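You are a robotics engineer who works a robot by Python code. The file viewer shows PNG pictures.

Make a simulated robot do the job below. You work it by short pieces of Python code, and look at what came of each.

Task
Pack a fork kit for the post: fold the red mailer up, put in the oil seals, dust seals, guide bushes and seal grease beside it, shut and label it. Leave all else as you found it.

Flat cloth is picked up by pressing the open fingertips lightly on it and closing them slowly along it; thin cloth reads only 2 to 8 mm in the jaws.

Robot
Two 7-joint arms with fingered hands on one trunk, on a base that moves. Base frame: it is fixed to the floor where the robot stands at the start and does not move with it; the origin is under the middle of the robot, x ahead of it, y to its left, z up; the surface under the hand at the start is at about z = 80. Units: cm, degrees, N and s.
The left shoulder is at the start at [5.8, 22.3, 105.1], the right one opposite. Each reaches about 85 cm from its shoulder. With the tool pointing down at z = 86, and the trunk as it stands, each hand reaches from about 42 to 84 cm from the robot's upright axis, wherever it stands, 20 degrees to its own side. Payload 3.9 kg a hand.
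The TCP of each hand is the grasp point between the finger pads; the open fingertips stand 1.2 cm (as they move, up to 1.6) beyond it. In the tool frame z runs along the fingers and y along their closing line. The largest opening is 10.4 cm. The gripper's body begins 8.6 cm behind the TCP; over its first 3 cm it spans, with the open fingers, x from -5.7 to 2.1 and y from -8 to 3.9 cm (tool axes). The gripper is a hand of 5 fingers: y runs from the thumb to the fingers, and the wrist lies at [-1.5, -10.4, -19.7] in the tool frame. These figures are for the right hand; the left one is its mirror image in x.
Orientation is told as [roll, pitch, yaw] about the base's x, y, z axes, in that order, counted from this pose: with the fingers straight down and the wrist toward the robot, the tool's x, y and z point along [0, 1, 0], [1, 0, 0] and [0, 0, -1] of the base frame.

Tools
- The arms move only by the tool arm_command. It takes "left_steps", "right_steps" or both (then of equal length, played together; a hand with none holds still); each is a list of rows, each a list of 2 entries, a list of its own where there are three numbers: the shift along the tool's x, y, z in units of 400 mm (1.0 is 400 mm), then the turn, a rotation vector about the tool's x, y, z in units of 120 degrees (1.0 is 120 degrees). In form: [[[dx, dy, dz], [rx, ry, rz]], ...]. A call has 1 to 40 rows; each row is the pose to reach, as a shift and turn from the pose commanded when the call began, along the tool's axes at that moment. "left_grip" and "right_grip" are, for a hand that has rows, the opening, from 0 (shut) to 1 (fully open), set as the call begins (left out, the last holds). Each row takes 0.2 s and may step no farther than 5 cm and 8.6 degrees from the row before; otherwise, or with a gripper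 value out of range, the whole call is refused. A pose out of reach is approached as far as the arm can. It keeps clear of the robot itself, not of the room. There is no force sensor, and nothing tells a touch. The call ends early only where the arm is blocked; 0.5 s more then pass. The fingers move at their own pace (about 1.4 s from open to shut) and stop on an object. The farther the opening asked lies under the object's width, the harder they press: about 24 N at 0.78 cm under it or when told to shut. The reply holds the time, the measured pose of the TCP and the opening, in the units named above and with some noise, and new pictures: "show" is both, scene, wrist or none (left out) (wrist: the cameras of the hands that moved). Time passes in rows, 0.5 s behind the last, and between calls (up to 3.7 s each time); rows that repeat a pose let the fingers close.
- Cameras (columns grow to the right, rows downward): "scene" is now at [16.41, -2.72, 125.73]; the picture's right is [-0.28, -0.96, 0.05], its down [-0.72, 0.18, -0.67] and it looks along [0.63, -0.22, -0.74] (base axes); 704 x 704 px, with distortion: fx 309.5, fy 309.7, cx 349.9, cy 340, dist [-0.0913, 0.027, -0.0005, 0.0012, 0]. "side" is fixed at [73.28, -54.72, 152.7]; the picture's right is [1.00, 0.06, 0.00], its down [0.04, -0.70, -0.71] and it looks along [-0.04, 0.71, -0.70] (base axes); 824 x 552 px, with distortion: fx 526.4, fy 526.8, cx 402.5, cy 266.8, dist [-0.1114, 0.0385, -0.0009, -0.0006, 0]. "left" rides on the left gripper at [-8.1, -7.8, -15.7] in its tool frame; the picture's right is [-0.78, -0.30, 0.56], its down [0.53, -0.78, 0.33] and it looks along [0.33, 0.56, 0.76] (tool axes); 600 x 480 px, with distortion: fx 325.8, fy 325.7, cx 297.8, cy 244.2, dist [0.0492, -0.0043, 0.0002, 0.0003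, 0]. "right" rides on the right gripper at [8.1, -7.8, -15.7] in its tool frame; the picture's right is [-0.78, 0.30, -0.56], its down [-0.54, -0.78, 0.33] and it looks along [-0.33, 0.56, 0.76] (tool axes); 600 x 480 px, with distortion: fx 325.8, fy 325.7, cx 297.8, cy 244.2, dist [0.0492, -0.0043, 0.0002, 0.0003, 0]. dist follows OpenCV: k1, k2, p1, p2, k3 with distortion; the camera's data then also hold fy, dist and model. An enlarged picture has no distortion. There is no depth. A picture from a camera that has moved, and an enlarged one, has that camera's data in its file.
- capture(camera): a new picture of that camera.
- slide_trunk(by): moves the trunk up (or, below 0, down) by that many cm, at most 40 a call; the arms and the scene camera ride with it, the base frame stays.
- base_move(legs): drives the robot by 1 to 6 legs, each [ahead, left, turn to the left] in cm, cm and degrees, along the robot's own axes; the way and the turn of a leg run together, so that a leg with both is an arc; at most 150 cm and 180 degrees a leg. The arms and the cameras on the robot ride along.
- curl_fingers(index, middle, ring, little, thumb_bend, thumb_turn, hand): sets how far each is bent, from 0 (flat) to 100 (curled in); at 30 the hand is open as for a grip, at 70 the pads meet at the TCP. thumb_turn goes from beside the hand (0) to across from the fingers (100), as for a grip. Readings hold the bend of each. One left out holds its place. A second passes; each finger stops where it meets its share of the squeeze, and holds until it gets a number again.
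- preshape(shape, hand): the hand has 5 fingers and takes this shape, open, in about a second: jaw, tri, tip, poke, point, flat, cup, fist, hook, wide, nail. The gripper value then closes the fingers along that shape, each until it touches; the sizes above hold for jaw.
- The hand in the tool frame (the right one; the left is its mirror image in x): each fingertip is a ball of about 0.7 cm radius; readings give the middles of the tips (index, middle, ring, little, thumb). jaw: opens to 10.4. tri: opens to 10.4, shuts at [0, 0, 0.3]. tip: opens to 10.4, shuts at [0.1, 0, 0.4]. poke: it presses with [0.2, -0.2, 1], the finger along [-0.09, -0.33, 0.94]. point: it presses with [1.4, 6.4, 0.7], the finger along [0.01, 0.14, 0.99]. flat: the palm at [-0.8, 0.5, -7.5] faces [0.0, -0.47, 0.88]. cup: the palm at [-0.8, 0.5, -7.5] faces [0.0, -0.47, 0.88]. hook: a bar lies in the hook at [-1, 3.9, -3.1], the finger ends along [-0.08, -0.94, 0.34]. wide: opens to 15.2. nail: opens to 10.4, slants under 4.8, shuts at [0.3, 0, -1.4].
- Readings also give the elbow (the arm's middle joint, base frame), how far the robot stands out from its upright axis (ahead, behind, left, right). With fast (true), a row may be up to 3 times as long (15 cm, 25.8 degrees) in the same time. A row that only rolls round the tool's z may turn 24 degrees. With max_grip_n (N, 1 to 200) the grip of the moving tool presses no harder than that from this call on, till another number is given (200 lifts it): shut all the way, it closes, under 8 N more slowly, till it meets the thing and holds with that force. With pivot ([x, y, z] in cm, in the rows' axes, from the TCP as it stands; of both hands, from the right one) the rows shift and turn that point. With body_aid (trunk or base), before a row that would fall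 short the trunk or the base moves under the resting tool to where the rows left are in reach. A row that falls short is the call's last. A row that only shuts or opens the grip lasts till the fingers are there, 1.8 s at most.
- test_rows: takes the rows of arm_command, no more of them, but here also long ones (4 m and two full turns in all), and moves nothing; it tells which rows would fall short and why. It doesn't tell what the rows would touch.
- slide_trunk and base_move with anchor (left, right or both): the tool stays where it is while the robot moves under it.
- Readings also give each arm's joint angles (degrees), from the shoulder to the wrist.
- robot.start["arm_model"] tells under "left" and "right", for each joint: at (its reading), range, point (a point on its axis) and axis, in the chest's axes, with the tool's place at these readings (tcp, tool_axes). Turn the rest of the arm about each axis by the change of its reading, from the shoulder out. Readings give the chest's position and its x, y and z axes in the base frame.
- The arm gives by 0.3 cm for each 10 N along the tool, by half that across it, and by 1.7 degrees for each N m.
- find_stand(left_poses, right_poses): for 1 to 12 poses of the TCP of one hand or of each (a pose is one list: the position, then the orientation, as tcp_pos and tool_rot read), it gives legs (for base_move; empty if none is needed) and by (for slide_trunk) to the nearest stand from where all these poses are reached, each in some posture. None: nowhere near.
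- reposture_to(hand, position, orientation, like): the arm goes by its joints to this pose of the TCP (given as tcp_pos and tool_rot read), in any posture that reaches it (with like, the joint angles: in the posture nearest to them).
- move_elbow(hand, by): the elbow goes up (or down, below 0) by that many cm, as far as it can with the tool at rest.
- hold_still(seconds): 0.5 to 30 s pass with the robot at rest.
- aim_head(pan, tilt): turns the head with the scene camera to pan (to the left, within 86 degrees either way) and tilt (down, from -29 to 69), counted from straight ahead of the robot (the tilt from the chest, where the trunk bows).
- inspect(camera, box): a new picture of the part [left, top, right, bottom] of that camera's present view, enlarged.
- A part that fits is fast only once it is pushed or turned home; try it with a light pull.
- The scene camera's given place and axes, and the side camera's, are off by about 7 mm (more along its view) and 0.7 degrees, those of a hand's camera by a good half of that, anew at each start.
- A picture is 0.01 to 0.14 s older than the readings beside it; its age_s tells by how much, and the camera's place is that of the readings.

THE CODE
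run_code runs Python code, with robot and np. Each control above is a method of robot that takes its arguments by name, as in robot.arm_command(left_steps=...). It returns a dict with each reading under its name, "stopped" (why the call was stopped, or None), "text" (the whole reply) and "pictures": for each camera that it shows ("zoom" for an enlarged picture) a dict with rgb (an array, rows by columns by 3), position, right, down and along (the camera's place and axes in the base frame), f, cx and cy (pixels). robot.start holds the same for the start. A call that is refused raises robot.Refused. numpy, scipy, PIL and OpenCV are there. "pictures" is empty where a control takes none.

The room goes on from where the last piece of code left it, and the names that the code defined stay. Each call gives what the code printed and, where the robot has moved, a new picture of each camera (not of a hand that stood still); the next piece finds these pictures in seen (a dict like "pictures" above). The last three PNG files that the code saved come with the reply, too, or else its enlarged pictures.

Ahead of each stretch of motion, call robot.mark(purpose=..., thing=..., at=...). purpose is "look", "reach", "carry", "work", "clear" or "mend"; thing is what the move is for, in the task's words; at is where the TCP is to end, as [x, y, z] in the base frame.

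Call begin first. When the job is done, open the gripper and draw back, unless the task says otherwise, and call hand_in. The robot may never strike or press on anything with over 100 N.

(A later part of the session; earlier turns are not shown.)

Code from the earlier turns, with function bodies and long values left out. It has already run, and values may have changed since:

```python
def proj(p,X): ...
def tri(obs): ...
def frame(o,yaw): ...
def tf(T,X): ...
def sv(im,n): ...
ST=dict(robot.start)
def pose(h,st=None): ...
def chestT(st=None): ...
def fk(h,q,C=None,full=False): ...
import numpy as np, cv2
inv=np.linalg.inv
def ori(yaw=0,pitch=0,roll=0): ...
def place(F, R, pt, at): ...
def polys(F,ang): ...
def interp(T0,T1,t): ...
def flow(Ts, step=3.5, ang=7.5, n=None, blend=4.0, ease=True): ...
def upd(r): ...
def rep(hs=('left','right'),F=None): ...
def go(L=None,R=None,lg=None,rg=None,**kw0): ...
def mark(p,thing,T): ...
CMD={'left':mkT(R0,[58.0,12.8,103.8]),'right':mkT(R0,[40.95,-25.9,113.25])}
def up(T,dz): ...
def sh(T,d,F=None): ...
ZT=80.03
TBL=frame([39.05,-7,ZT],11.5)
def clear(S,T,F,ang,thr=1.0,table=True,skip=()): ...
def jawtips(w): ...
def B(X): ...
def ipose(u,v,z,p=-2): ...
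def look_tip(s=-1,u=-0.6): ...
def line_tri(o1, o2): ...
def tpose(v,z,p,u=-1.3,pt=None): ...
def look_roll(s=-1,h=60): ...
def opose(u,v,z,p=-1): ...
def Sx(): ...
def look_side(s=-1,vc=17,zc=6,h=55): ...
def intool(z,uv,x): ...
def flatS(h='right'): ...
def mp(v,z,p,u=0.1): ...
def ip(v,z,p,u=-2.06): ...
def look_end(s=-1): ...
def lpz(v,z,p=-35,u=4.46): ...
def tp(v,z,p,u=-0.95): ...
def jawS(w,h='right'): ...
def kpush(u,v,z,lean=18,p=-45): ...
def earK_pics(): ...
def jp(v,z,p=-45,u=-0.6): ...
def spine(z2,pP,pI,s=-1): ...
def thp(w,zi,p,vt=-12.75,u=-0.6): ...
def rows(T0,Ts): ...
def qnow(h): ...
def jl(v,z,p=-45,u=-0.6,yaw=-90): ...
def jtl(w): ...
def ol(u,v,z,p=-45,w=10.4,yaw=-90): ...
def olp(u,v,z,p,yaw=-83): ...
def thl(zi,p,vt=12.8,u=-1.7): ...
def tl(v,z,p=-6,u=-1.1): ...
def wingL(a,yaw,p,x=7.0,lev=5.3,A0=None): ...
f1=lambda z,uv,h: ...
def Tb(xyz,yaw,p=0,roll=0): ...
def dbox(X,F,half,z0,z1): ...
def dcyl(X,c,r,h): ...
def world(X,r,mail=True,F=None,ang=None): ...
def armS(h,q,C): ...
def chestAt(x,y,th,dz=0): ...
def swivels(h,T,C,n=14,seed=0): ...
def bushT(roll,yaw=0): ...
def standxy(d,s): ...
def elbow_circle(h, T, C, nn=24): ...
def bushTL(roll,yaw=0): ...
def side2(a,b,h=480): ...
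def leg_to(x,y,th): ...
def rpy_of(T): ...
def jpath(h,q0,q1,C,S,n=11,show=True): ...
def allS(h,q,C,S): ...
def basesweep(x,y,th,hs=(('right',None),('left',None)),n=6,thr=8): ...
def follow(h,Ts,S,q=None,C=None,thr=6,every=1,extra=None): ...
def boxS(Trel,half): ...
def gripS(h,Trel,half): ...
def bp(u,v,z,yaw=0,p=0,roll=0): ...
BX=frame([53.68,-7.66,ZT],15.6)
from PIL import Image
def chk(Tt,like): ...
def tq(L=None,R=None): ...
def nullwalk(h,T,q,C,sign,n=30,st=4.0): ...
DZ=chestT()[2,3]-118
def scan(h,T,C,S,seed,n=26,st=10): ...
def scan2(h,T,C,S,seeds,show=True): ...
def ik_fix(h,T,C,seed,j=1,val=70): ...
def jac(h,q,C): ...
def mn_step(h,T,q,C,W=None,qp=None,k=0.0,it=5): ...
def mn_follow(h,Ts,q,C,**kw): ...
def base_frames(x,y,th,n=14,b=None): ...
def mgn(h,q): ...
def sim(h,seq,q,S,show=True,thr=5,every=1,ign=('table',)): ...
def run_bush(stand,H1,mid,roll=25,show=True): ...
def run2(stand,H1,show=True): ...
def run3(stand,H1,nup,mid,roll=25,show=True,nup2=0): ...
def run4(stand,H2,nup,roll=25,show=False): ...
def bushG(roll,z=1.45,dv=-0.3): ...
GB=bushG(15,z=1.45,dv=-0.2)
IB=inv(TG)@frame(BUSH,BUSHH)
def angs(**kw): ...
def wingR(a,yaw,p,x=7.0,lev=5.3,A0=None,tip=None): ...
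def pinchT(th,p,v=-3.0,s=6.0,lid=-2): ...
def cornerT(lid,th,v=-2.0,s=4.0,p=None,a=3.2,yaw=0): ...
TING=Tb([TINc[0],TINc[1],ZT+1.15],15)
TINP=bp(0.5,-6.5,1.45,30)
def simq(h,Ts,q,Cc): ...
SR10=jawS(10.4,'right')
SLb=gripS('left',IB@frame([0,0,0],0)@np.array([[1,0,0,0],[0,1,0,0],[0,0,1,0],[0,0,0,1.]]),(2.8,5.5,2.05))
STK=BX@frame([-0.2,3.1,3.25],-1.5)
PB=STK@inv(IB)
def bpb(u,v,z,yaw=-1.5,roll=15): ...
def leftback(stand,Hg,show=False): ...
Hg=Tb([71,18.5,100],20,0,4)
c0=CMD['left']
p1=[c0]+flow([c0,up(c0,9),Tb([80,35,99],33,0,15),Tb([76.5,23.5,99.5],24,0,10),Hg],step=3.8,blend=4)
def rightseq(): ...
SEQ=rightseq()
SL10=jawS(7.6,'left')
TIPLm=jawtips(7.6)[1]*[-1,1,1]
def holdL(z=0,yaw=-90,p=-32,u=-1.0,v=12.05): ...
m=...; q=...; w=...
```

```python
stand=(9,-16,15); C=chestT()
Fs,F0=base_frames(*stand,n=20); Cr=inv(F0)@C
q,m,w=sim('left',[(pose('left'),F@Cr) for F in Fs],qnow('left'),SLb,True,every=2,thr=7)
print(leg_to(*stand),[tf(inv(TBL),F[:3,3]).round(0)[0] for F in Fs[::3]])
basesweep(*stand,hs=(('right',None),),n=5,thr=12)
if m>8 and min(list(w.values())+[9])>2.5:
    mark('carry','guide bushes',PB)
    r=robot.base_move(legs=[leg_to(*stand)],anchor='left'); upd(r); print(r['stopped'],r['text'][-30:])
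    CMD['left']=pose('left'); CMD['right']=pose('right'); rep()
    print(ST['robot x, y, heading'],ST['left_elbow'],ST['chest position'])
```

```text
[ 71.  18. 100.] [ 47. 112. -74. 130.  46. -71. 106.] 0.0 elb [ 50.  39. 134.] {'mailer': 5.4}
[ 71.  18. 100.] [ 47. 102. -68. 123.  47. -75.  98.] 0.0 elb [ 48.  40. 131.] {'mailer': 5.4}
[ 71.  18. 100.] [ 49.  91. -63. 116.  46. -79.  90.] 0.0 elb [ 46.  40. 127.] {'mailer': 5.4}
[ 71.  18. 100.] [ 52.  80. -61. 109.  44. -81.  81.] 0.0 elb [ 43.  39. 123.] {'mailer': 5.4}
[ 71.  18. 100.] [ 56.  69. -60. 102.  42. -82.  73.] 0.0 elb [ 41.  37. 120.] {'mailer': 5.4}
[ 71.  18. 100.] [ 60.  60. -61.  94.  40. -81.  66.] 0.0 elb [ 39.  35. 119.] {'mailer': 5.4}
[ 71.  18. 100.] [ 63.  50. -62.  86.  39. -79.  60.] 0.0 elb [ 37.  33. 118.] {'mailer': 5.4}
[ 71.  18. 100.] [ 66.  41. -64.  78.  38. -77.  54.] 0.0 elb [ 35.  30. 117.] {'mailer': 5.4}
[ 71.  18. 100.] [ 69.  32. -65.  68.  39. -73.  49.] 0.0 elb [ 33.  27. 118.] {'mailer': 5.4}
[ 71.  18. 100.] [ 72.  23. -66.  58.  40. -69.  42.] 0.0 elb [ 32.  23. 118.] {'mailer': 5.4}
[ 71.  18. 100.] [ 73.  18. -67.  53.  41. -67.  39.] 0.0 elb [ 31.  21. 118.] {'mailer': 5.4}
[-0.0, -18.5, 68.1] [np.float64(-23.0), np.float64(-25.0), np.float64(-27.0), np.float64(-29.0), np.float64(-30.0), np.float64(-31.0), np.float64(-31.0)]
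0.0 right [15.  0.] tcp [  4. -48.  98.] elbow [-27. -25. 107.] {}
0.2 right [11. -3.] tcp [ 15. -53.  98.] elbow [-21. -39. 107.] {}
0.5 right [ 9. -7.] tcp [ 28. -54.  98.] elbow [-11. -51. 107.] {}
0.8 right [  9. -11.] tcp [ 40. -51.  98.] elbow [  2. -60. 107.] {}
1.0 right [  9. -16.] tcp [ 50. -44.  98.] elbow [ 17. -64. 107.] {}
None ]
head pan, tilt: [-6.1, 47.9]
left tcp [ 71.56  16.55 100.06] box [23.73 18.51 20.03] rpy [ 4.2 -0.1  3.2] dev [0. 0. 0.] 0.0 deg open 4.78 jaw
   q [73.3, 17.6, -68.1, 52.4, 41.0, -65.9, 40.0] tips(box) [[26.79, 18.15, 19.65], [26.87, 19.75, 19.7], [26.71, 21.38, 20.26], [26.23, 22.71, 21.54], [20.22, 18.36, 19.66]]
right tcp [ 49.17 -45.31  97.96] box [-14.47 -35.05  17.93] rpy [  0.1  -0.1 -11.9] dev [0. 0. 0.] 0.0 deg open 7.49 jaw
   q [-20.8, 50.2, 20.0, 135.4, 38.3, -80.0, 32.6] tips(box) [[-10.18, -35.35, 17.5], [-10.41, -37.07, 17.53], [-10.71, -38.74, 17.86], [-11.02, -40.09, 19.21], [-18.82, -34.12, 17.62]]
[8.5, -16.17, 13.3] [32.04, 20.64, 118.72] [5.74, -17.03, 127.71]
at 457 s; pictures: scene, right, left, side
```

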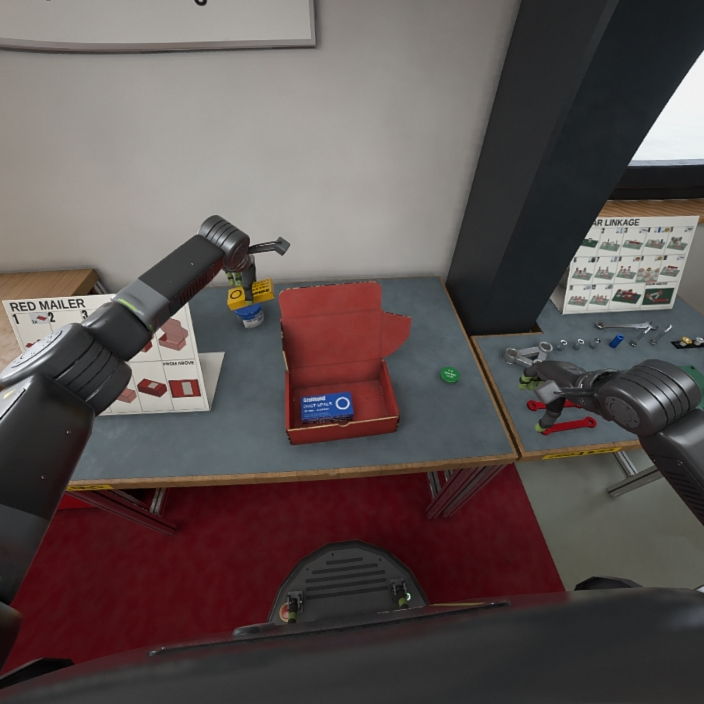

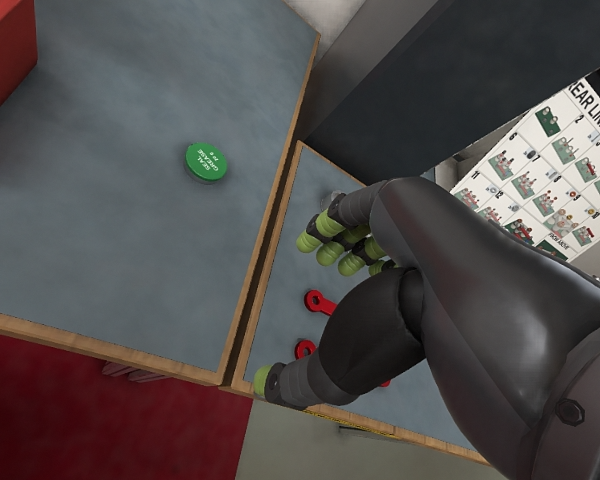

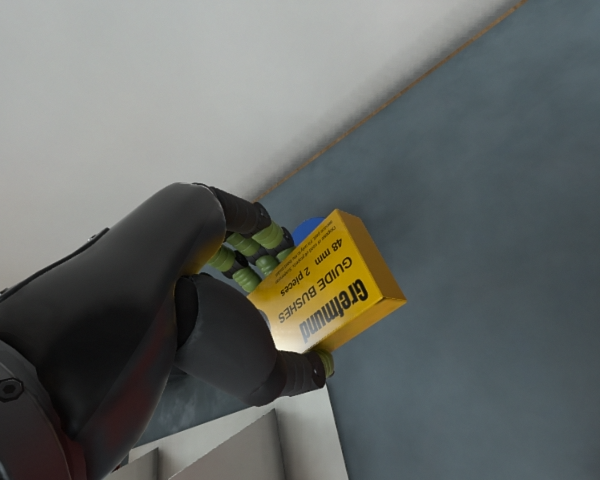

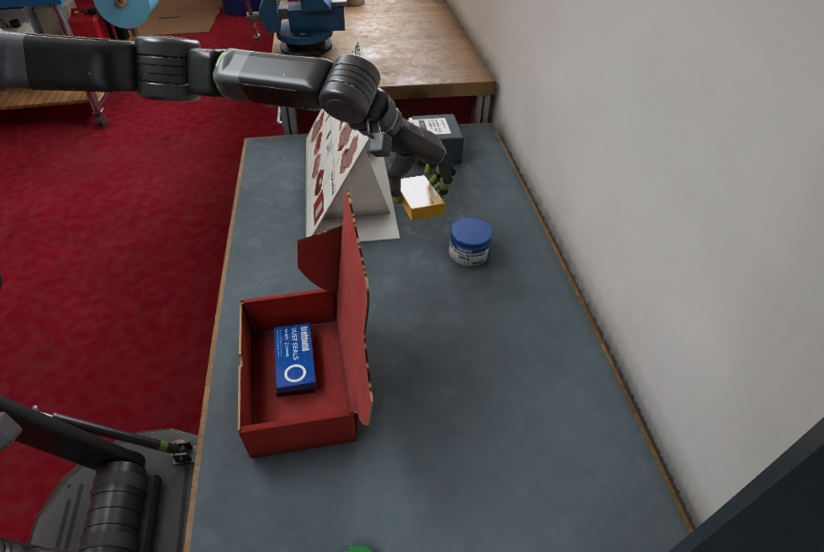

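```python
C=chestT()
pl=seen['left']
# re-measure the held box in the hand
def cornersIB():
    return [proj(pl,tf(pose('left')@IB,np.array([a*2.8,b*5.5,2.05]))) for a,b in ((1,-1),(-1,-1))]
try: print(cornersIB())
except Exception as e: print(e)
p2=flow([CMD['left'],bp(14,21.5,18.5,2,0,6),bpb(-6.3,21,15.5),bpb(-6.5,8,13.8),bpb(-4.5,3.8,12.6),bpb(-0.4,2.7,11.0),PB],step=3.9,blend=2.5)
q,m,w=sim('left',[(T,C) for T in p2],qnow('left'),SLb,True)
print(len(p2),tq(p2))
ps=seen['scene']
for uv in [(301,396),(351,392),(353,413),(303,418)]:
    print('scene',tf(inv(BX),f1(ps,uv,ZT+3.25)).round(2))
pd=seen['side']
for uv in [(275,326),(312,323),(315,385),(276,388)]:
    print('side',tf(inv(BX),f1(pd,uv,ZT+3.25)).round(2))
```

```text
[array([[335.31, 208.49]]), array([[381.57, 298.54]])]
[ 69.  17. 100.] [ 71.  22. -69.  62.  40. -69.  44.] 0.0 elb [ 31.  23. 118.] {'mailer': 3.7}
[65. 17. 99.] [ 69.  28. -69.  74.  39. -73.  48.] 0.0 elb [ 28.  26. 117.] {'mailer': 2.7}
[62. 17. 99.] [ 66.  34. -69.  85.  37. -76.  52.] 0.0 elb [ 26.  28. 117.] {'mailer': 4.0}
[58. 16. 98.] [ 64.  38. -70.  95.  35. -80.  56.] 0.0 elb [ 24.  29. 116.] {'card': 4.5}
[54. 15. 97.] [ 62.  41. -72. 104.  33. -84.  60.] 0.0 elb [ 22.  30. 116.] {}
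[51. 14. 97.] [ 60.  43. -73. 112.  30. -88.  63.] 0.0 elb [ 21.  31. 115.] {}
[47. 12. 96.] [ 58.  44. -75. 119.  28. -92.  66.] 0.0 elb [ 20.  32. 115.] {}
[43. 11. 96.] [ 56.  45. -77. 126.  25. -97.  70.] 0.0 elb [ 19.  32. 114.] {}
[43.  8. 95.] [  56.   39.  -80.  126.   22. -102.   72.] 0.0 elb [ 21.  29. 113.] {}
[44.  4. 95.] [  56.   32.  -81.  122.   21. -106.   74.] 0.0 elb [ 24.  26. 111.] {'mailer': 4.0}
[45.  0. 94.] [  56.   25.  -82.  118.   20. -108.   75.] 0.0 elb [ 26.  23. 110.] {'mailer': 2.6}
[46. -3. 93.] [  56.   18.  -83.  112.   19. -108.   76.] 0.0 elb [ 28.  20. 110.] {'mailer': 3.1}
[49. -5. 92.] [  57.   13.  -83.  103.   19. -105.   75.] 0.0 elb [ 29.  17. 110.] {'mailer': 3.3}
[52. -5. 90.] [ 57.  11. -83.  94.  18. -98.  73.] 0.0 elb [ 30.  16. 110.] {'mailer': 3.3}
[53. -5. 86.] [ 54.  10. -86.  89.  16. -93.  74.] 0.0 elb [ 29.  15. 108.] {'mailer': 2.4}
[53. -5. 85.] [ 53.   9. -86.  87.  15. -91.  74.] 0.0 elb [ 29.  15. 108.] {'mailer': 2.1}
16 every row is in reach
scene [2.77 8.73 3.25]
scene [ 2.2  -3.45  3.25]
scene [-3.55 -3.08  3.25]
scene [-3.22  8.53  3.25]
side [-3.06  9.15  3.25]
side [3.21 8.51 3.25]
side [ 2.48 -3.99  3.25]
side [-3.49 -3.32  3.25]
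at 457 s; pictures: scene, side
```

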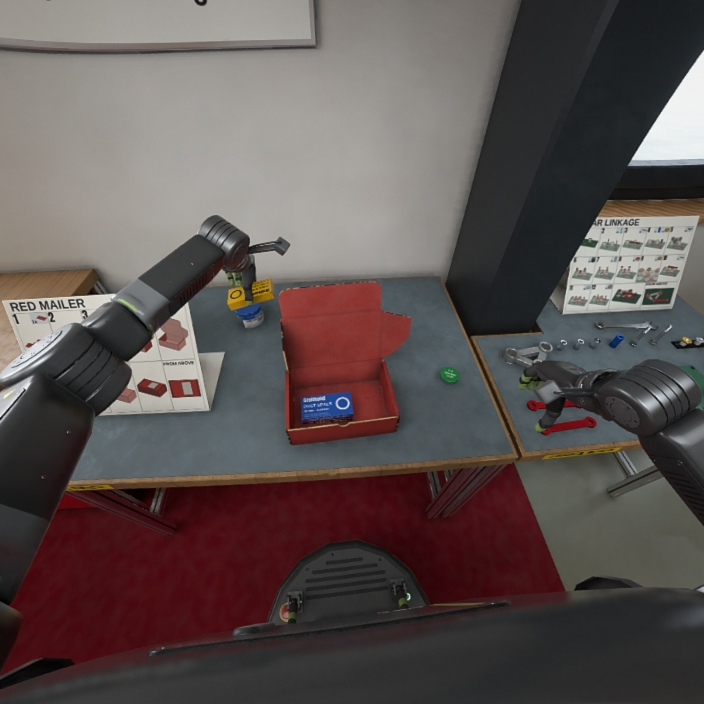

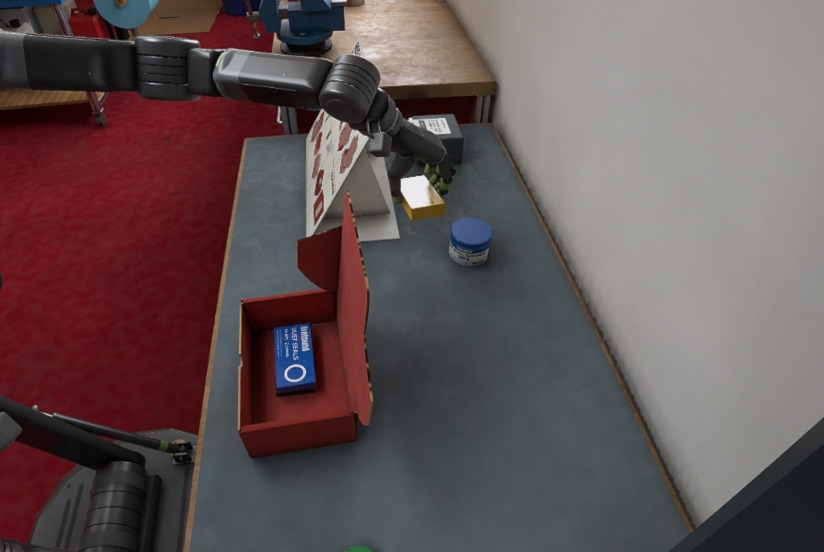

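```python
mark('carry','guide bushes',PB)
r=go(p2,None); rep(('left',))
```

```text
left tcp [52.58 -5.01 84.79] box [-0.35  2.85  4.76] rpy [14.9 -0.1 -1.8] dev [-0.14  0.18  0.07] 0.1 deg open 4.78 jaw
   q [51.9, 10.0, -85.5, 87.5, 13.4, -90.8, 73.8] tips(box) [[2.67, 2.3, 4.28], [2.82, 3.8, 4.63], [2.86, 5.36, 5.49], [2.49, 6.46, 6.99], [-3.74, 3.03, 4.46]]
at 461 s; pictures: scene, left, side
```

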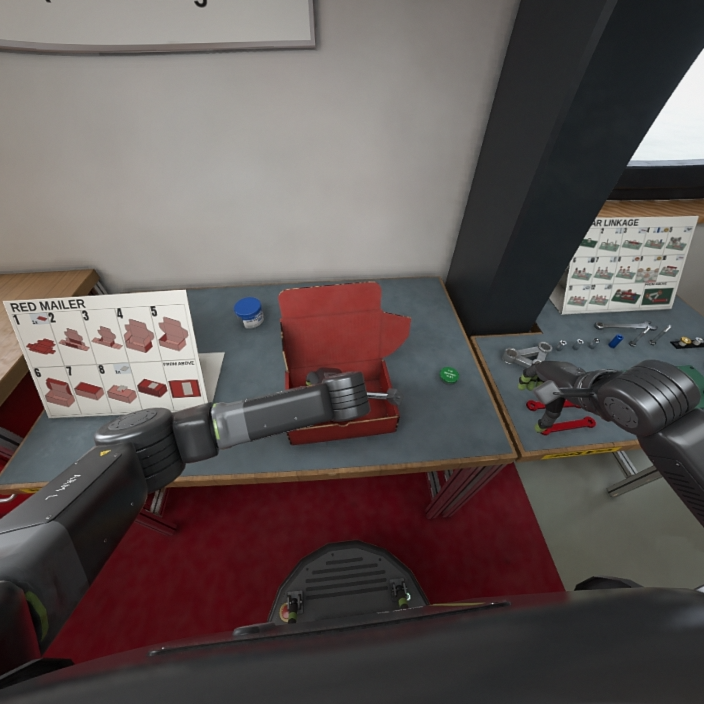

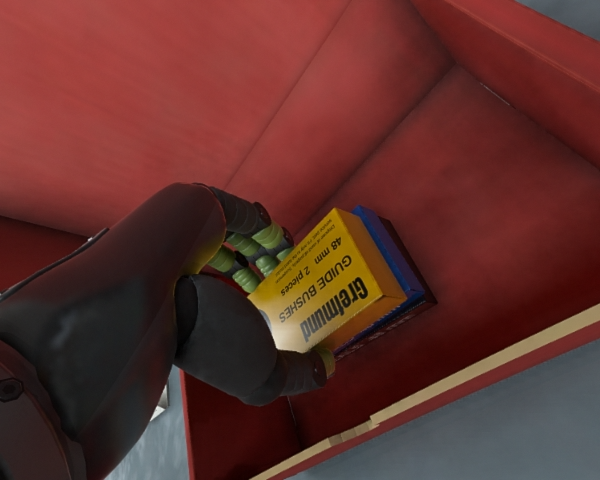

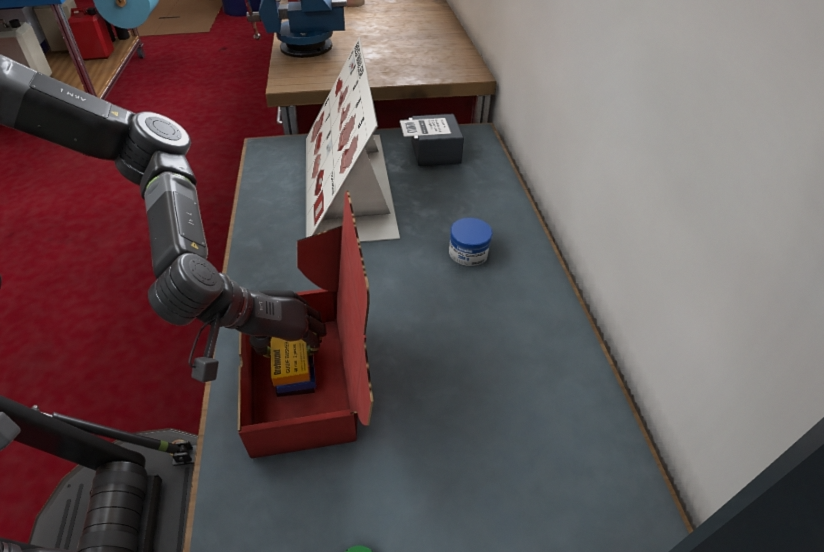

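```python
SR5=jawS(4.8,'right'); SR7=jawS(6.6,'right')
def tinS(Trel_z=0): 
    a=np.linspace(0,2*np.pi,12,endpoint=False)
    return np.c_[2.0*np.cos(a),2.0*np.sin(a),np.zeros(12),np.full(12,0.5)]
STACK=(BX@frame([-0.3,2.9,0],-2),(3.1,6.25),0,5.35)
def stackd(S,T):
    return min((dbox(tf(T,s[:,:3]),*STACK)-s[:,3]).min() for s in S.values())
A92=angs(wR=92)
res=[]
for u in (-2,-1,0,1):
  for v in (-6.3,-6.8):
    for yaw in (0,15,30,45):
      for roll in (0,12):
        worst=9;wk=None
        for z in (1.45,4,7,10):
            T=bp(u,v,z,yaw,0,roll)
            cl=clear(SR7,T,BX,A92,thr=3,table=False,skip=('base',)); cl['stack']=round(float(stackd(SR7,T)),1)
            k=min(cl,key=cl.get)
            if cl[k]<worst: worst=cl[k];wk=(k,z)
        res.append((worst,u,v,yaw,roll,wk))
for r_ in sorted(res,key=lambda x:-x[0])[:14]: print(r_)
```

```text
(-0.5, -2, -6.3, 15, 0, ('f3:wR', 10))
(-0.6, -2, -6.8, 30, 0, ('stack', 1.45))
(-0.8, -2, -6.3, 0, 0, ('f3:wR', 10))
(-0.8, -1, -6.8, 30, 0, ('palm:wR', 7))
(-0.8, 0, -6.3, 30, 0, ('stack', 1.45))
(-0.9, -2, -6.8, 15, 0, ('f3:wR', 10))
(-0.9, -1, -6.3, 0, 0, ('f3:wR', 10))
(-0.9, -1, -6.3, 15, 0, ('palm:wR', 7))
(-1.0, -2, -6.8, 0, 12, ('f2:IR', 1.45))
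(-1.0, 0, -6.3, 15, 0, ('f3:wR', 7))
(-1.1, -2, -6.3, 0, 12, ('f3:SR', 1.45))
(-1.1, -2, -6.3, 15, 12, ('f3:IR', 1.45))
(-1.1, -2, -6.3, 30, 0, ('stack', 1.45))
(-1.1, -2, -6.8, 0, 0, ('f3:PR', 1.45))
at 461 s; pictures: none, as the robot has not moved
```

```python
C=chestT()
def wR_(a,yaw=58,p=-40): return wingR(a,yaw,p,7.3,5.6)
w0=wR_(-14)[0]
pa=flow([CMD['right'],sh(wR_(-14,45,-35)[0],[-3,-8,1],BX),sh(w0,[0.3,-3.5,0],BX),w0],step=3.8,blend=2.5)
q,m,w=sim('right',[(T,C) for T in pa],qnow('right'),SR10,True,thr=4,ign=())
pw=[wR_(a)[0] for a in np.arange(-4,125,8.)]
print('--')
q,m,w=sim('right',[(T,C) for T in pw],q,SR10,True,thr=4,every=3,ign=('mailer',))
TL=pose('left'); XL,_,_=allS('left',qnow('left'),C,SLb)
def hh2(XA,XB): 
    d=np.linalg.norm(XA[:,None,:3]-XB[None,:,:3],axis=2)-XA[:,None,3]-XB[None,:,3]; return d.min()
XR,_,_=allS('right',q,C,SR10); print('hands',hh2(XL,XR))
for a in (0,40,80,100,124):
    T,A=wR_(a); print(a,clear(SR10,T,BX,A,thr=0.6),'L',clear(SLb,TL,BX,A,thr=3,table=False))
print(tq(None,pa+pw))
```

```text
[ 50. -45.  98.] [-20.  50.  19. 133.  40. -75.  29.] 0.0 elb [ 15. -64. 107.] {}
[ 52. -43.  97.] [-19.  50.  17. 130.  42. -67.  23.] 0.0 elb [ 16. -64. 107.] {}
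[ 54. -42.  97.] [-17.  50.  15. 125.  46. -60.  16.] 0.0 elb [ 16. -63. 107.] {}
[ 56. -41.  96.] [-15.  51.  11. 121.  52. -52.   8.] 0.0 elb [ 17. -63. 107.] {}
[ 58. -39.  95.] [-12.  52.   7. 115.  60. -45.  -2.] 0.0 elb [ 19. -63. 107.] {}
[ 60. -38.  95.] [ -7.  53.   1. 109.  71. -39. -16.] 0.0 elb [ 20. -63. 108.] {}
[ 61. -37.  94.] [ -1.  53.  -4. 102.  84. -37. -33.] 0.0 elb [ 22. -62. 107.] {}
[ 63. -35.  94.] [  5.  49.  -7.  94.  96. -40. -50.] 0.0 elb [ 24. -60. 106.] {}
[ 65. -34.  93.] [ 11.  44.  -8.  85. 103. -47. -65.] 0.0 elb [ 26. -58. 104.] {}
[ 67. -32.  93.] [ 19.  39.  -9.  74. 108. -55. -76.] 0.0 elb [ 29. -55. 104.] {}
[ 69. -30.  92.] [ 27.  34. -12.  61. 110. -63. -85.] 0.0 elb [ 33. -52. 104.] {'mailer': 3.0}
[ 69. -26.  91.] [ 32.  30. -14.  55. 110. -66. -89.] 0.0 elb [ 35. -49. 104.] {'mailer': 1.0}
[ 68. -25.  91.] [ 30.  29. -14.  58. 110. -64. -88.] 0.0 elb [ 34. -49. 103.] {'mailer': -0.1}
--
[ 67. -25.  91.] [ 28.  30. -14.  61. 110. -64. -87.] 0.0 elb [ 33. -50. 103.] {}
[ 65. -26.  92.] [ 23.  33. -13.  69. 111. -62. -84.] 0.0 elb [ 31. -51. 102.] {}
[ 63. -26.  92.] [ 18.  34. -12.  76. 110. -60. -82.] 0.0 elb [ 29. -53. 102.] {}
[ 61. -24.  92.] [ 15.  34. -12.  82. 109. -56. -79.] 0.0 elb [ 27. -53. 101.] {}
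[ 60. -23.  92.] [ 13.  34. -13.  86. 107. -53. -77.] 0.0 elb [ 27. -53. 101.] {}
[ 59. -20.  92.] [ 14.  32. -15.  88. 105. -51. -75.] 0.0 elb [ 27. -52. 101.] {}
[ 59. -19.  92.] [ 14.  32. -16.  88. 104. -50. -74.] 0.0 elb [ 27. -52. 100.] {}
hands 6.718306233260423
0 {'f0:wR': -0.9, 'f1:wR': 0.4, 'kn:wR': -1.0} L {'f1:K': 2.2, 'f1:lid': 2.2, 'f2:K': 2.7, 'f2:lid': 2.6, 'thumb:F': 2.8, 'kn:K': 2.8, 'kn:lid': 2.8, 'item:eFL': 2.8, 'item:eKL': 2.9, 'item:IL': 2.3}
40 {'f0:wR': -0.0, 'kn:wR': -0.2} L {'f1:K': 2.2, 'f1:lid': 2.2, 'f2:K': 2.7, 'f2:lid': 2.6, 'thumb:F': 2.8, 'kn:K': 2.8, 'kn:lid': 2.8, 'item:eFL': 2.8, 'item:eKL': 2.9, 'item:IL': 2.3}
80 {'f0:wR': 0.1} L {'f1:K': 2.2, 'f1:lid': 2.2, 'f2:K': 2.7, 'f2:lid': 2.6, 'thumb:F': 2.8, 'kn:K': 2.8, 'kn:lid': 2.8, 'item:eFL': 2.8, 'item:eKL': 2.9, 'item:IL': 2.3}
100 {'f0:wR': 0.1} L {'f1:K': 2.2, 'f1:lid': 2.2, 'f2:K': 2.7, 'f2:lid': 2.6, 'thumb:F': 2.8, 'kn:K': 2.8, 'kn:lid': 2.8, 'item:eFL': 2.8, 'item:eKL': 2.9, 'item:IL': 2.3}
124 {'f0:wR': 0.1, 'f1:wR': 0.0, 'f2:wR': 0.2} L {'f1:K': 2.2, 'f1:lid': 2.2, 'f2:K': 2.7, 'f2:lid': 2.6, 'thumb:F': 2.8, 'kn:K': 2.8, 'kn:lid': 2.8, 'item:eFL': 2.8, 'item:eKL': 2.9, 'item:IL': 2.3}
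every row is in reach
at 461 s; pictures: scene, side
```

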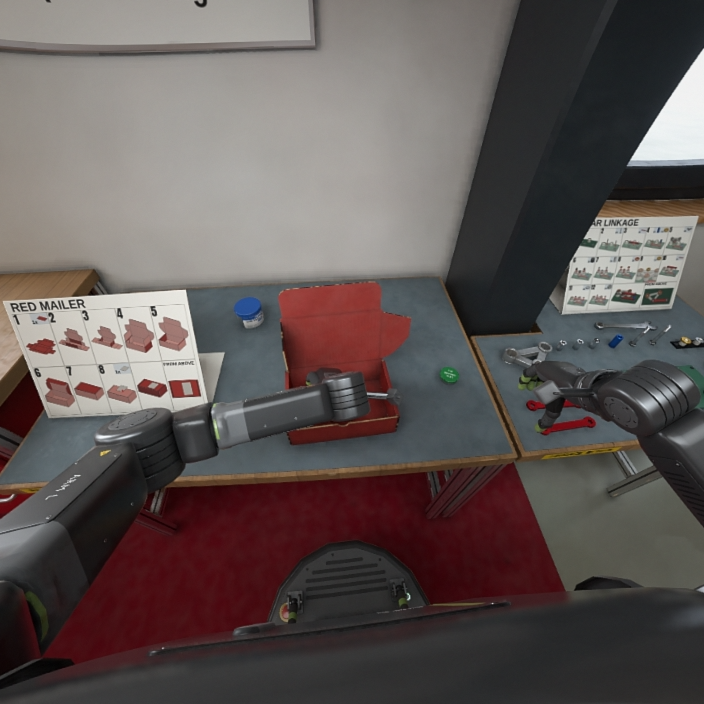

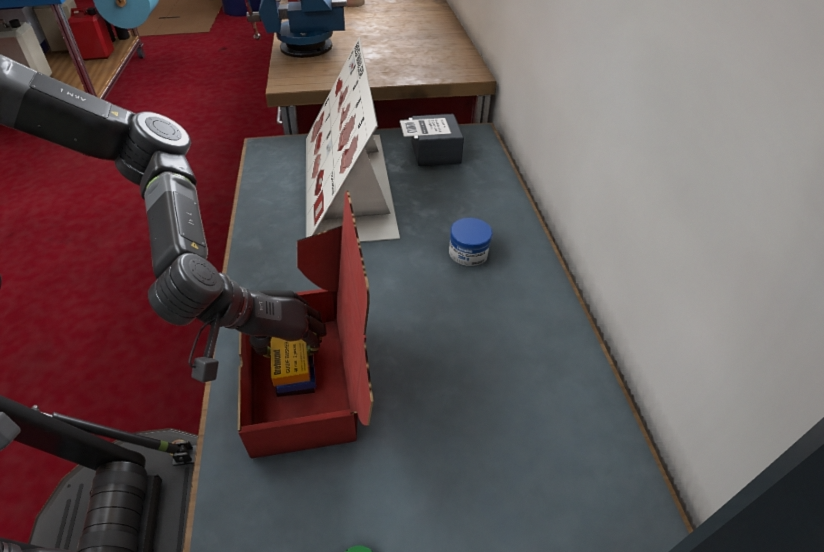

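```python
w0=wR_(-20)[0]
pa=flow([CMD['right'],sh(wR_(-20,45,-35)[0],[-3,-8,1],BX),sh(w0,[0.3,-3.5,0],BX),w0],step=3.8,blend=2.5)
HL=up(CMD['left'],-0.7); c0=CMD['left']
L=[interp(c0,HL,min(1,(i+1)/4)) for i in range(len(pa))]
mark('reach','right lid flap of the mailer',w0)
r=go(L,pa,rg=1.0); rep()
```

```text
left tcp [52.68 -4.99 84.51] box [-0.25  2.84  4.48] rpy [14.9 -0.3 -1.9] dev [-0.04  0.17  0.49] 0.3 deg open 4.83 jaw
   q [52.5, 10.0, -86.3, 87.2, 13.7, -90.5, 74.5] tips(box) [[2.66, 2.28, 3.91], [2.92, 3.93, 4.37], [2.97, 5.35, 5.22], [2.59, 6.45, 6.72], [-3.75, 3.18, 4.21]]
right tcp [ 68.49 -24.38  91.58] box [  9.77 -20.09  11.55] rpy [  0.4 -40.   57.8] dev [-0.25  0.03  0.31] 0.3 deg open 9.67 jaw
   q [30.7, 27.4, -12.1, 58.3, 106.5, -64.9, -86.8] tips(box) [[11.81, -15.81, 15.1], [13.21, -16.66, 15.03], [14.59, -17.78, 15.36], [15.04, -19.7, 16.61], [7.39, -23.88, 7.56]]
at 465 s; pictures: scene, right, side
```

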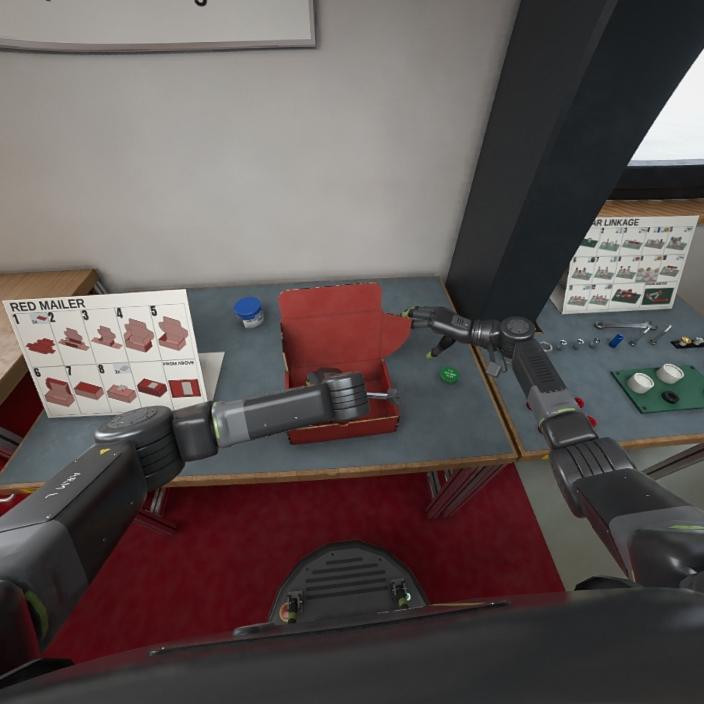

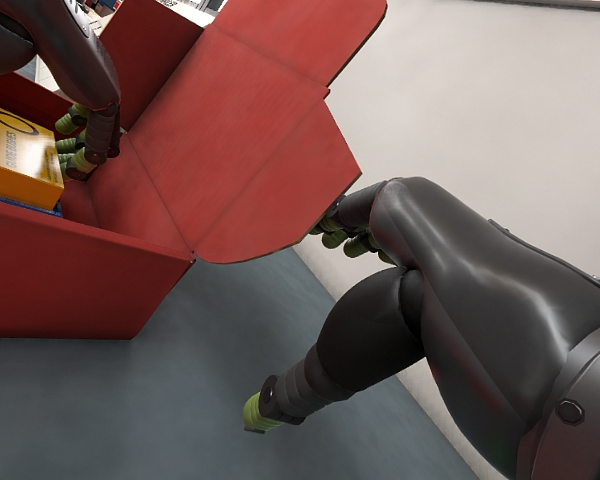

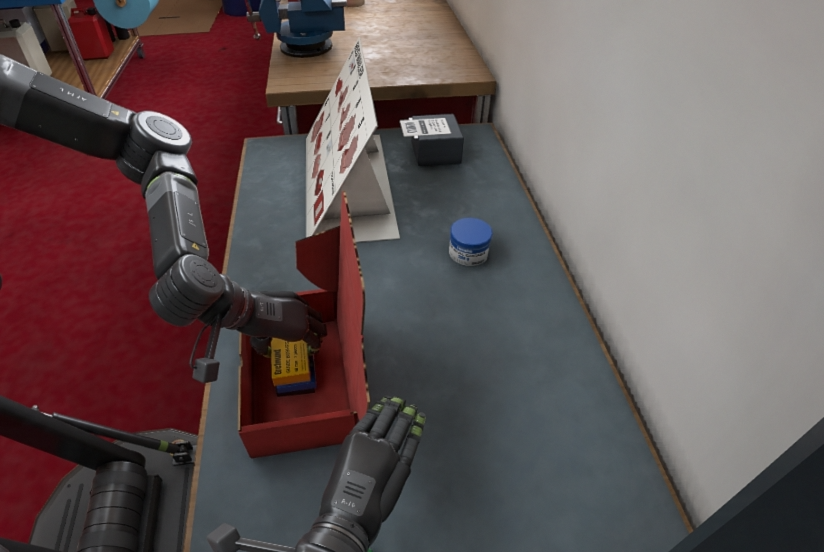

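```python
HL=up(CMD['left'],-0.3)
pw=[wR_(a)[0] for a in [-12,-2,10,22,34,46,58,70,82,93,103,111,118,122]]
mark('work','right lid flap of the mailer',pw[-1])
r=go([HL]*len(pw),pw); rep()
```

```text
left tcp [52.73 -4.98 84.48] box [-0.19  2.84  4.45] rpy [14.9 -0.4 -1.8] dev [0.01 0.16 0.76] 0.3 deg open 4.81 jaw
   q [52.4, 9.9, -86.3, 86.9, 13.5, -90.2, 74.5] tips(box) [[2.82, 2.41, 3.92], [2.97, 3.93, 4.34], [3.01, 5.35, 5.2], [2.64, 6.45, 6.7], [-3.68, 3.03, 4.1]]
right tcp [ 58.99 -19.65  92.71] box [  1.89 -12.98  12.68] rpy [  0.3 -40.1  57.6] dev [-0.16  0.02  0.46] 0.3 deg open 9.69 jaw
   q [13.0, 30.2, -13.3, 88.8, 101.2, -51.9, -72.7] tips(box) [[3.73, -8.89, 15.81], [5.27, -9.51, 16.12], [6.63, -10.49, 16.62], [7.15, -12.61, 17.75], [-0.5, -16.76, 8.68]]
at 468 s; pictures: scene, right, side
```

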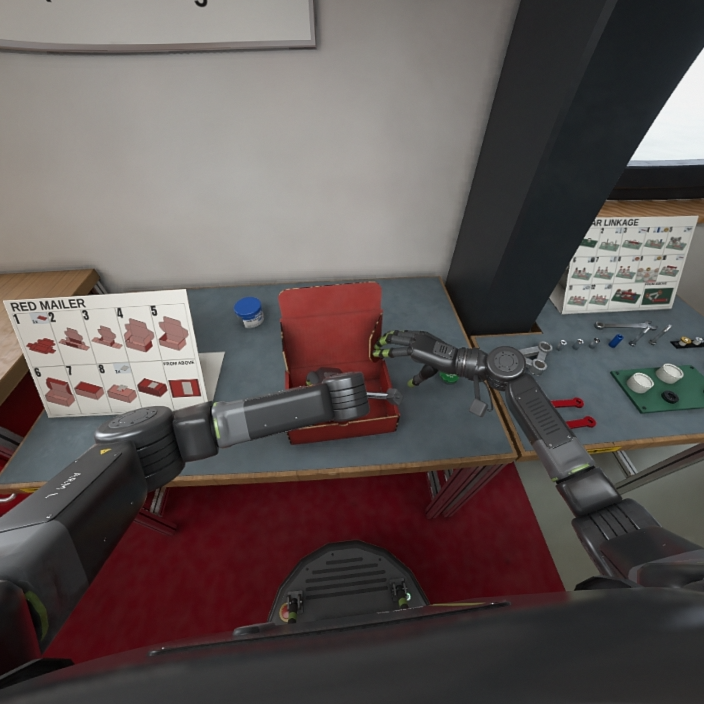

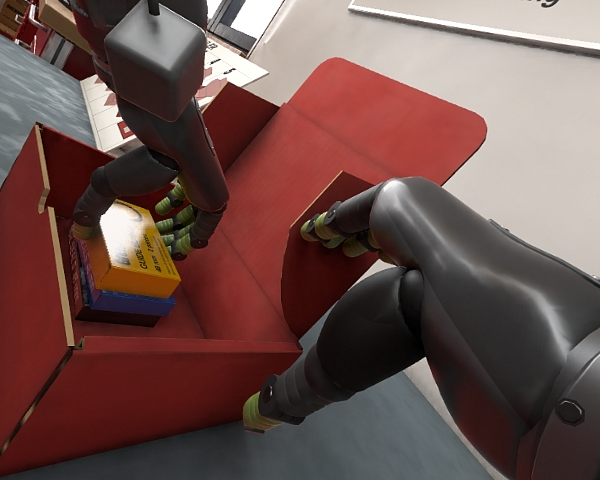

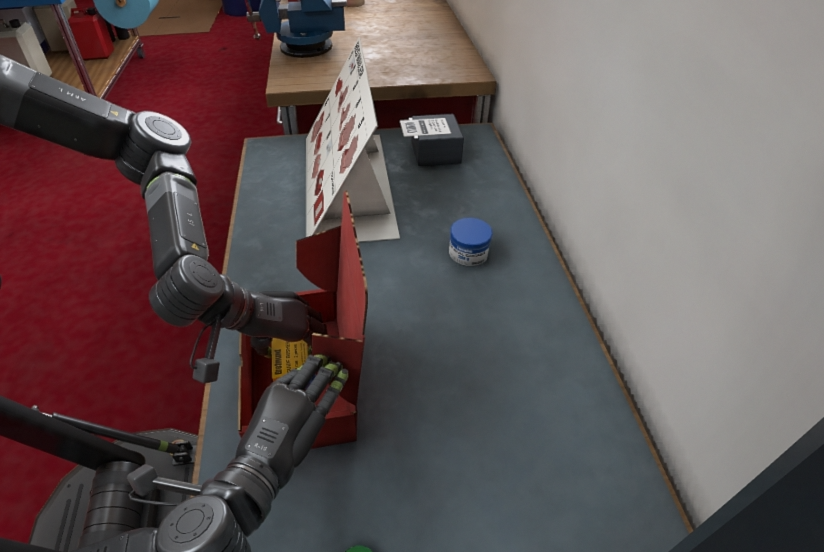

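```python
pr=seen['right']; pd=seen['side']; ps=seen['scene']
def tb(*a): 
    o=tri(list(a)); 
    return o
o=tri([(pr,(343,171)),(pd,(314,336))]); print(o)
X=np.array(o[0] if isinstance(o,tuple) else o); Xb=tf(inv(BX),X); print('corner',Xb.round(2))
for a in (112,116,120,124):
    for lid in (-2,0,2):
        P=tf(inv(BX),polys(BX,angs(wR=a,lid=lid))['wR']); print(a,lid,P[6].round(2),proj(pr,tf(BX,P[6])).round(0),proj(pd,tf(BX,P[6])).round(0),proj(pd,tf(BX,P[7])).round(0))
sv(np.array(Image.fromarray(pd['rgb'][300:440,280:400]).resize((720,840),Image.BICUBIC)),'a')
sv(np.array(Image.fromarray(ps['rgb'][275:385,270:410]).resize((980,770),Image.BICUBIC)),'b')
```

```text
(array([ 59.55, -14.29, 100.35]), [0.21861381132874652, 0.21861381132876162])
corner [ 3.88 -7.96 20.32]
112 -2 [ 3.48 -8.26 20.41] [[345. 173.]] [[310. 337.]] [[364. 337.]]
112 0 [ 3.05 -8.26 20.23] [[340. 172.]] [[307. 338.]] [[360. 337.]]
112 2 [ 2.62 -8.26 20.04] [[335. 172.]] [[303. 340.]] [[356. 338.]]
116 -2 [ 3.67 -7.82 20.39] [[342. 171.]] [[311. 334.]] [[364. 337.]]
116 0 [ 3.24 -7.82 20.21] [[337. 171.]] [[308. 335.]] [[360. 337.]]
116 2 [ 2.81 -7.82 20.03] [[332. 170.]] [[305. 337.]] [[356. 338.]]
120 -2 [ 3.9  -7.4  20.36] [[339. 170.]] [[313. 331.]] [[364. 337.]]
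120 0 [ 3.47 -7.4  20.19] [[335. 169.]] [[309. 332.]] [[360. 337.]]
120 2 [ 3.04 -7.4  20.02] [[330. 169.]] [[306. 334.]] [[356. 338.]]
124 -2 [ 4.15 -6.99 20.33] [[337. 169.]] [[314. 328.]] [[364. 337.]]
124 0 [ 3.72 -6.99 20.17] [[333. 168.]] [[311. 330.]] [[360. 337.]]
124 2 [ 3.29 -6.99 20.  ] [[328. 168.]] [[308. 331.]] [[356. 338.]]
at 468 s; pictures: a.png, b.png
```

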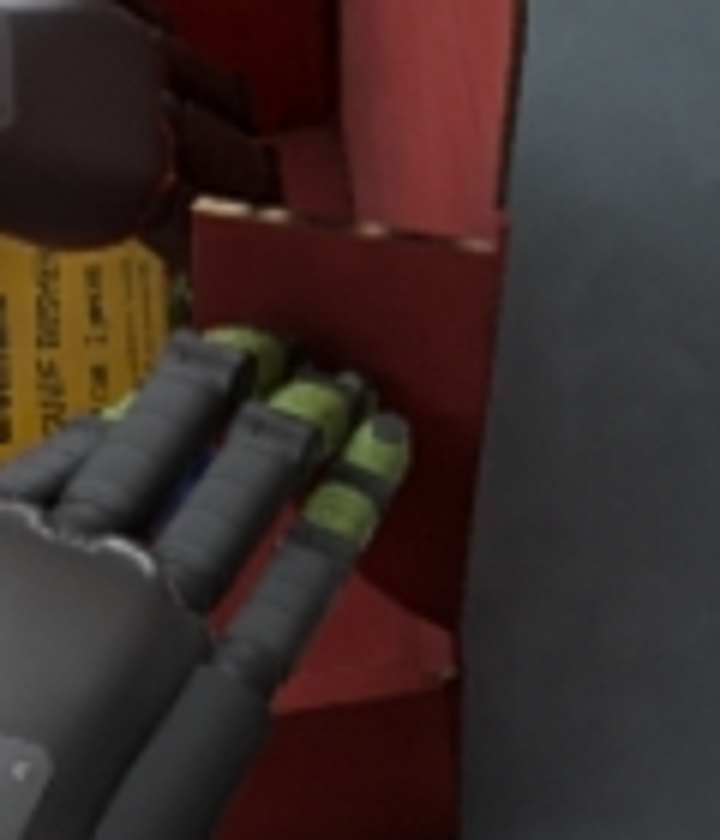

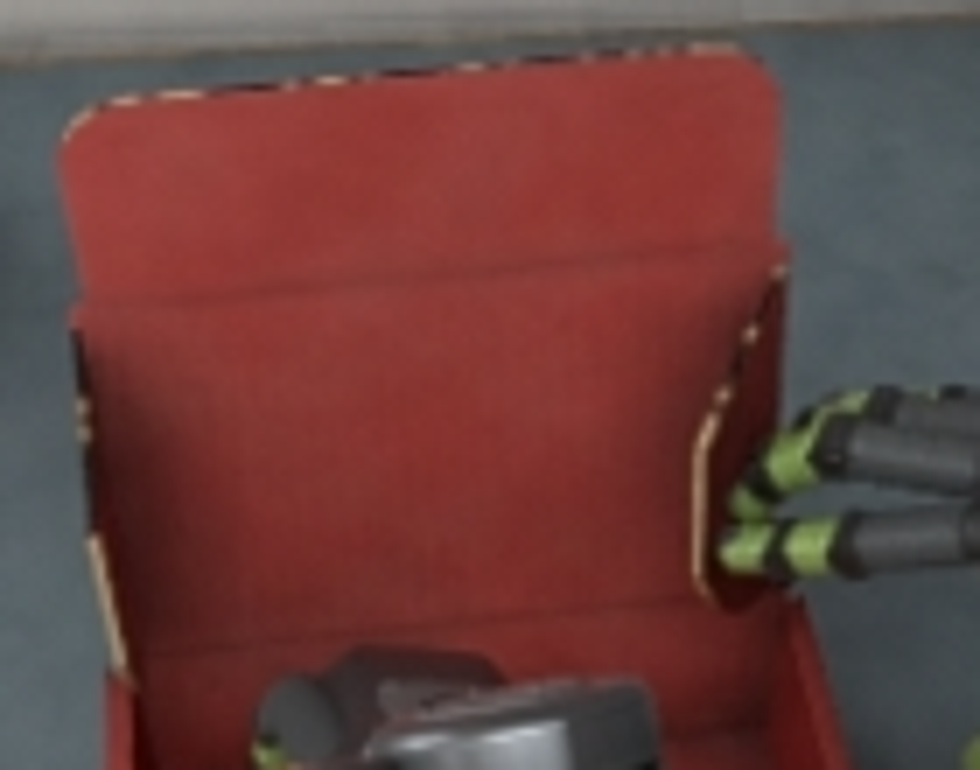

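```python
C=chestT()
WL=7.0; SLh=jawS(WL,'left'); TIPLi=jawtips(WL)[0]*[-1,1,1]
def holdL(z=0,yaw=-60,p=-35,roll=0,u=-1.0,v=11.95): return place(BX,ori(yaw,p,roll),TIPLi,[u,v,8.07+0.7+z])
sweepA=[angs(lid=l,tuck=t,wR=90,wL=90,K=k) for l,t,k in [(-2,0,85),(-2,88,85),(20,55,88),(35,70,90),(50,90,90),(62,103,90),(75,98,90),(90,90,90)]]
for yaw in (-45,-60,-75):
  for p in (-25,-40,-55):
    for roll in (0,-15):
        H=holdL(0,yaw,p,roll)
        wc={}
        for A in sweepA:
            for k,v in clear(SLh,H,BX,A,thr=0.8,skip=('PL','SL','IL','eFL','eKL')).items(): wc[k]=min(wc.get(k,9),v)
        st=clear(SLh,H,BX,sweepA[0],thr=0.3,skip=('wL','lid'))
        pL=flow([PB,bpb(-0.4,2.8,11),bp(-6,6,14.5,-10,-5,5),bp(-7,15,15,yaw*0.6,p*0.6,roll*0.6),holdL(3.5,yaw,p,roll),H],step=4.5,blend=2.5)
        q,mm,em,near=simq('left',pL,qnow('left'),C)
        X,E,P=allS('left',q,C,SLh); o=world(X[:,:3],X[:,3])
        print(yaw,p,roll,q.round(0),'mg',mm,em,'card',round(o['card'],1),wc,{k:v for k,v in st.items() if k!='f0:PL'})
```

```text
-45 -25 0 [ 40.  57. -80. 110.  -4. -16.  63.] mg 13 0.0 card 16.1 {'f0:wL': 0.3, 'kn:wL': 0.3, 'f0:lid': 0.6, 'kn:lid': 0.3} {'f0:SL': -0.0, 'f0:IL': 0.1}
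-45 -25 -15 [  58.   57. -100.  100.   31.    6.   45.] mg 14 0.0 card 13.8 {'f0:wL': 0.3, 'kn:wL': 0.5, 'kn:lid': 0.5, 'f0:lid': 0.6} {'f0:SL': -0.0, 'f0:IL': 0.1, 'f1:SL': 0.2, 'f1:PL': 0.2}
-45 -40 0 [  1.  41. -33. 103. -75.  10. 108.] mg 11 0.0 card 15.5 {'f0:wL': 0.3, 'kn:wL': 0.5, 'kn:lid': 0.6, 'f0:lid': 0.6} {'f0:SL': -0.0, 'f0:IL': 0.1}
-45 -40 -15 [ 14.  47. -47.  92. -30.  22.  81.] mg 13 0.0 card 13.1 {'f0:wL': 0.3, 'kn:wL': 0.8, 'f0:lid': 0.6} {'f0:SL': -0.0, 'f0:IL': 0.1, 'f1:SL': 0.1, 'f1:PL': 0.1}
-45 -55 0 [  28.   50.  -80.   90. -120.  -39.  168.] mg 4 0.0 card 14.7 {'f0:wL': 0.3, 'kn:wL': 0.7, 'f0:lid': 0.6} {'f0:SL': -0.0, 'f0:IL': 0.1}
-45 -55 -15 [  58.   44. -122.   80. -114.  -58.  171.] mg 1 1.3 card 12.5 {'f0:wL': 0.3, 'f0:lid': 0.6} {'f0:SL': -0.0, 'f0:IL': 0.1, 'f1:SL': 0.1, 'f1:PL': 0.1}
-60 -25 0 [  65.   56. -107.  101.   34.    6.   31.] mg 14 0.0 card 14.8 {'f1:wL': 0.6, 'f0:wL': 0.3, 'kn:wL': 0.4, 'f1:lid': 0.7, 'f0:lid': 0.6, 'kn:lid': 0.4} {'f0:SL': -0.0, 'f0:IL': 0.1, 'f1:SL': 0.3, 'f1:PL': 0.3}
-60 -25 -15 [  89.   40. -146.   88.   53.   35.   38.] mg 1 4.1 card 11.5 {'f1:wL': 0.5, 'f0:wL': 0.3, 'kn:wL': 0.6, 'f1:lid': 0.6, 'kn:lid': 0.6, 'f0:lid': 0.6} {'f0:SL': -0.0, 'f0:IL': 0.1, 'f1:SL': -0.1, 'f1:PL': -0.1}
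-60 -40 0 [ 20.  50. -53.  92. -27.  23.  69.] mg 13 0.0 card 13.4 {'f0:wL': 0.3, 'kn:wL': 0.7, 'kn:lid': 0.7, 'f0:lid': 0.6} {'f0:SL': -0.0, 'f0:IL': 0.1, 'f1:SL': 0.3, 'f1:PL': 0.3}
-60 -40 -15 [ 47.  50. -88.  79.   4.  39.  59.] mg 14 0.0 card 10.0 {'f0:wL': 0.3, 'f0:lid': 0.6} {'f0:SL': -0.0, 'f0:IL': 0.1, 'f1:SL': -0.2, 'f1:PL': -0.2}
-60 -55 0 [  57.   46. -117.   79. -121.  -55.  171.] mg 1 12.5 card 12.3 {'f0:wL': 0.3, 'f0:lid': 0.6} {'f0:SL': -0.0, 'f0:IL': 0.1, 'f1:SL': 0.3, 'f1:PL': 0.3}
-60 -55 -15 [ 16.  30. -31.  65. -38.  62.  73.] mg 14 0.0 card 8.2 {'f0:wL': 0.3, 'f1:wL': 0.8, 'f0:lid': 0.6} {'f0:SL': -0.0, 'f0:IL': 0.1, 'f1:SL': -0.2, 'f1:PL': -0.2, 'f1:IL': 0.3}
-75 -25 0 [  91.   39. -146.   88.   49.   33.   27.] mg 1 2.5 card 12.2 {'f1:wL': 0.1, 'f0:wL': 0.3, 'kn:wL': 0.4, 'f1:lid': 0.3, 'f0:lid': 0.6, 'kn:lid': 0.4} {'f0:SL': -0.0, 'f0:IL': 0.1, 'f1:SL': 0.0, 'f1:PL': 0.0}
-75 -25 -15 [ 48.  44. -71.  73. 136. -53. -81.] mg 17 0.0 card 8.0 {'f1:wL': 0.0, 'f2:wL': 0.6, 'f0:wL': 0.3, 'kn:wL': 0.5, 'f1:lid': 0.1, 'f2:lid': 0.7, 'kn:lid': 0.5, 'f0:lid': 0.6} {'f0:SL': -0.0, 'f0:IL': 0.1, 'f1:SL': -0.4, 'f1:PL': -0.4, 'f1:IL': -0.0, 'f2:SL': -0.2, 'f2:PL': -0.2}
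-75 -40 0 [ 52.  50. -94.  78.   5.  40.  49.] mg 14 0.0 card 10.2 {'f1:wL': 0.6, 'f0:wL': 0.3, 'kn:wL': 0.8, 'f1:lid': 0.6, 'f0:lid': 0.6} {'f0:SL': -0.0, 'f0:IL': 0.1, 'f1:SL': 0.0, 'f1:PL': 0.0}
-75 -40 -15 [  70.   37. -127.   62.   26.   62.   51.] mg 15 0.0 card 5.6 {'f1:wL': 0.3, 'f0:wL': 0.3, 'f2:wL': 0.7, 'f1:lid': 0.4, 'f0:lid': 0.6} {'f0:SL': -0.0, 'f0:IL': 0.1, 'f1:SL': -0.4, 'f1:PL': -0.4, 'f1:IL': -0.1, 'f2:SL': -0.2, 'f2:PL': -0.2, 'f2:IL': 0.3}
-75 -55 0 [ 19.  32. -34.  63. -37.  64.  65.] mg 14 0.0 card 7.5 {'f0:wL': 0.3, 'f1:wL': 0.7, 'f0:lid': 0.6} {'f0:SL': -0.0, 'f0:IL': 0.1, 'f1:SL': 0.0, 'f1:PL': 0.0}
-75 -55 -15 [ 40.  31. -67.  43. -14.  78.  63.] mg 15 0.0 card 2.7 {'f1:wL': 0.3, 'f0:wL': 0.3, 'f2:wL': 0.7, 'f1:lid': 0.5, 'f0:lid': 0.6} {'f0:SL': -0.0, 'f0:IL': 0.1, 'f1:SL': -0.3, 'f1:PL': -0.3, 'f1:IL': -0.1, 'f2:SL': -0.2, 'f2:PL': -0.2, 'f2:IL': 0.2}
at 468 s; pictures: none, as the robot has not moved
```

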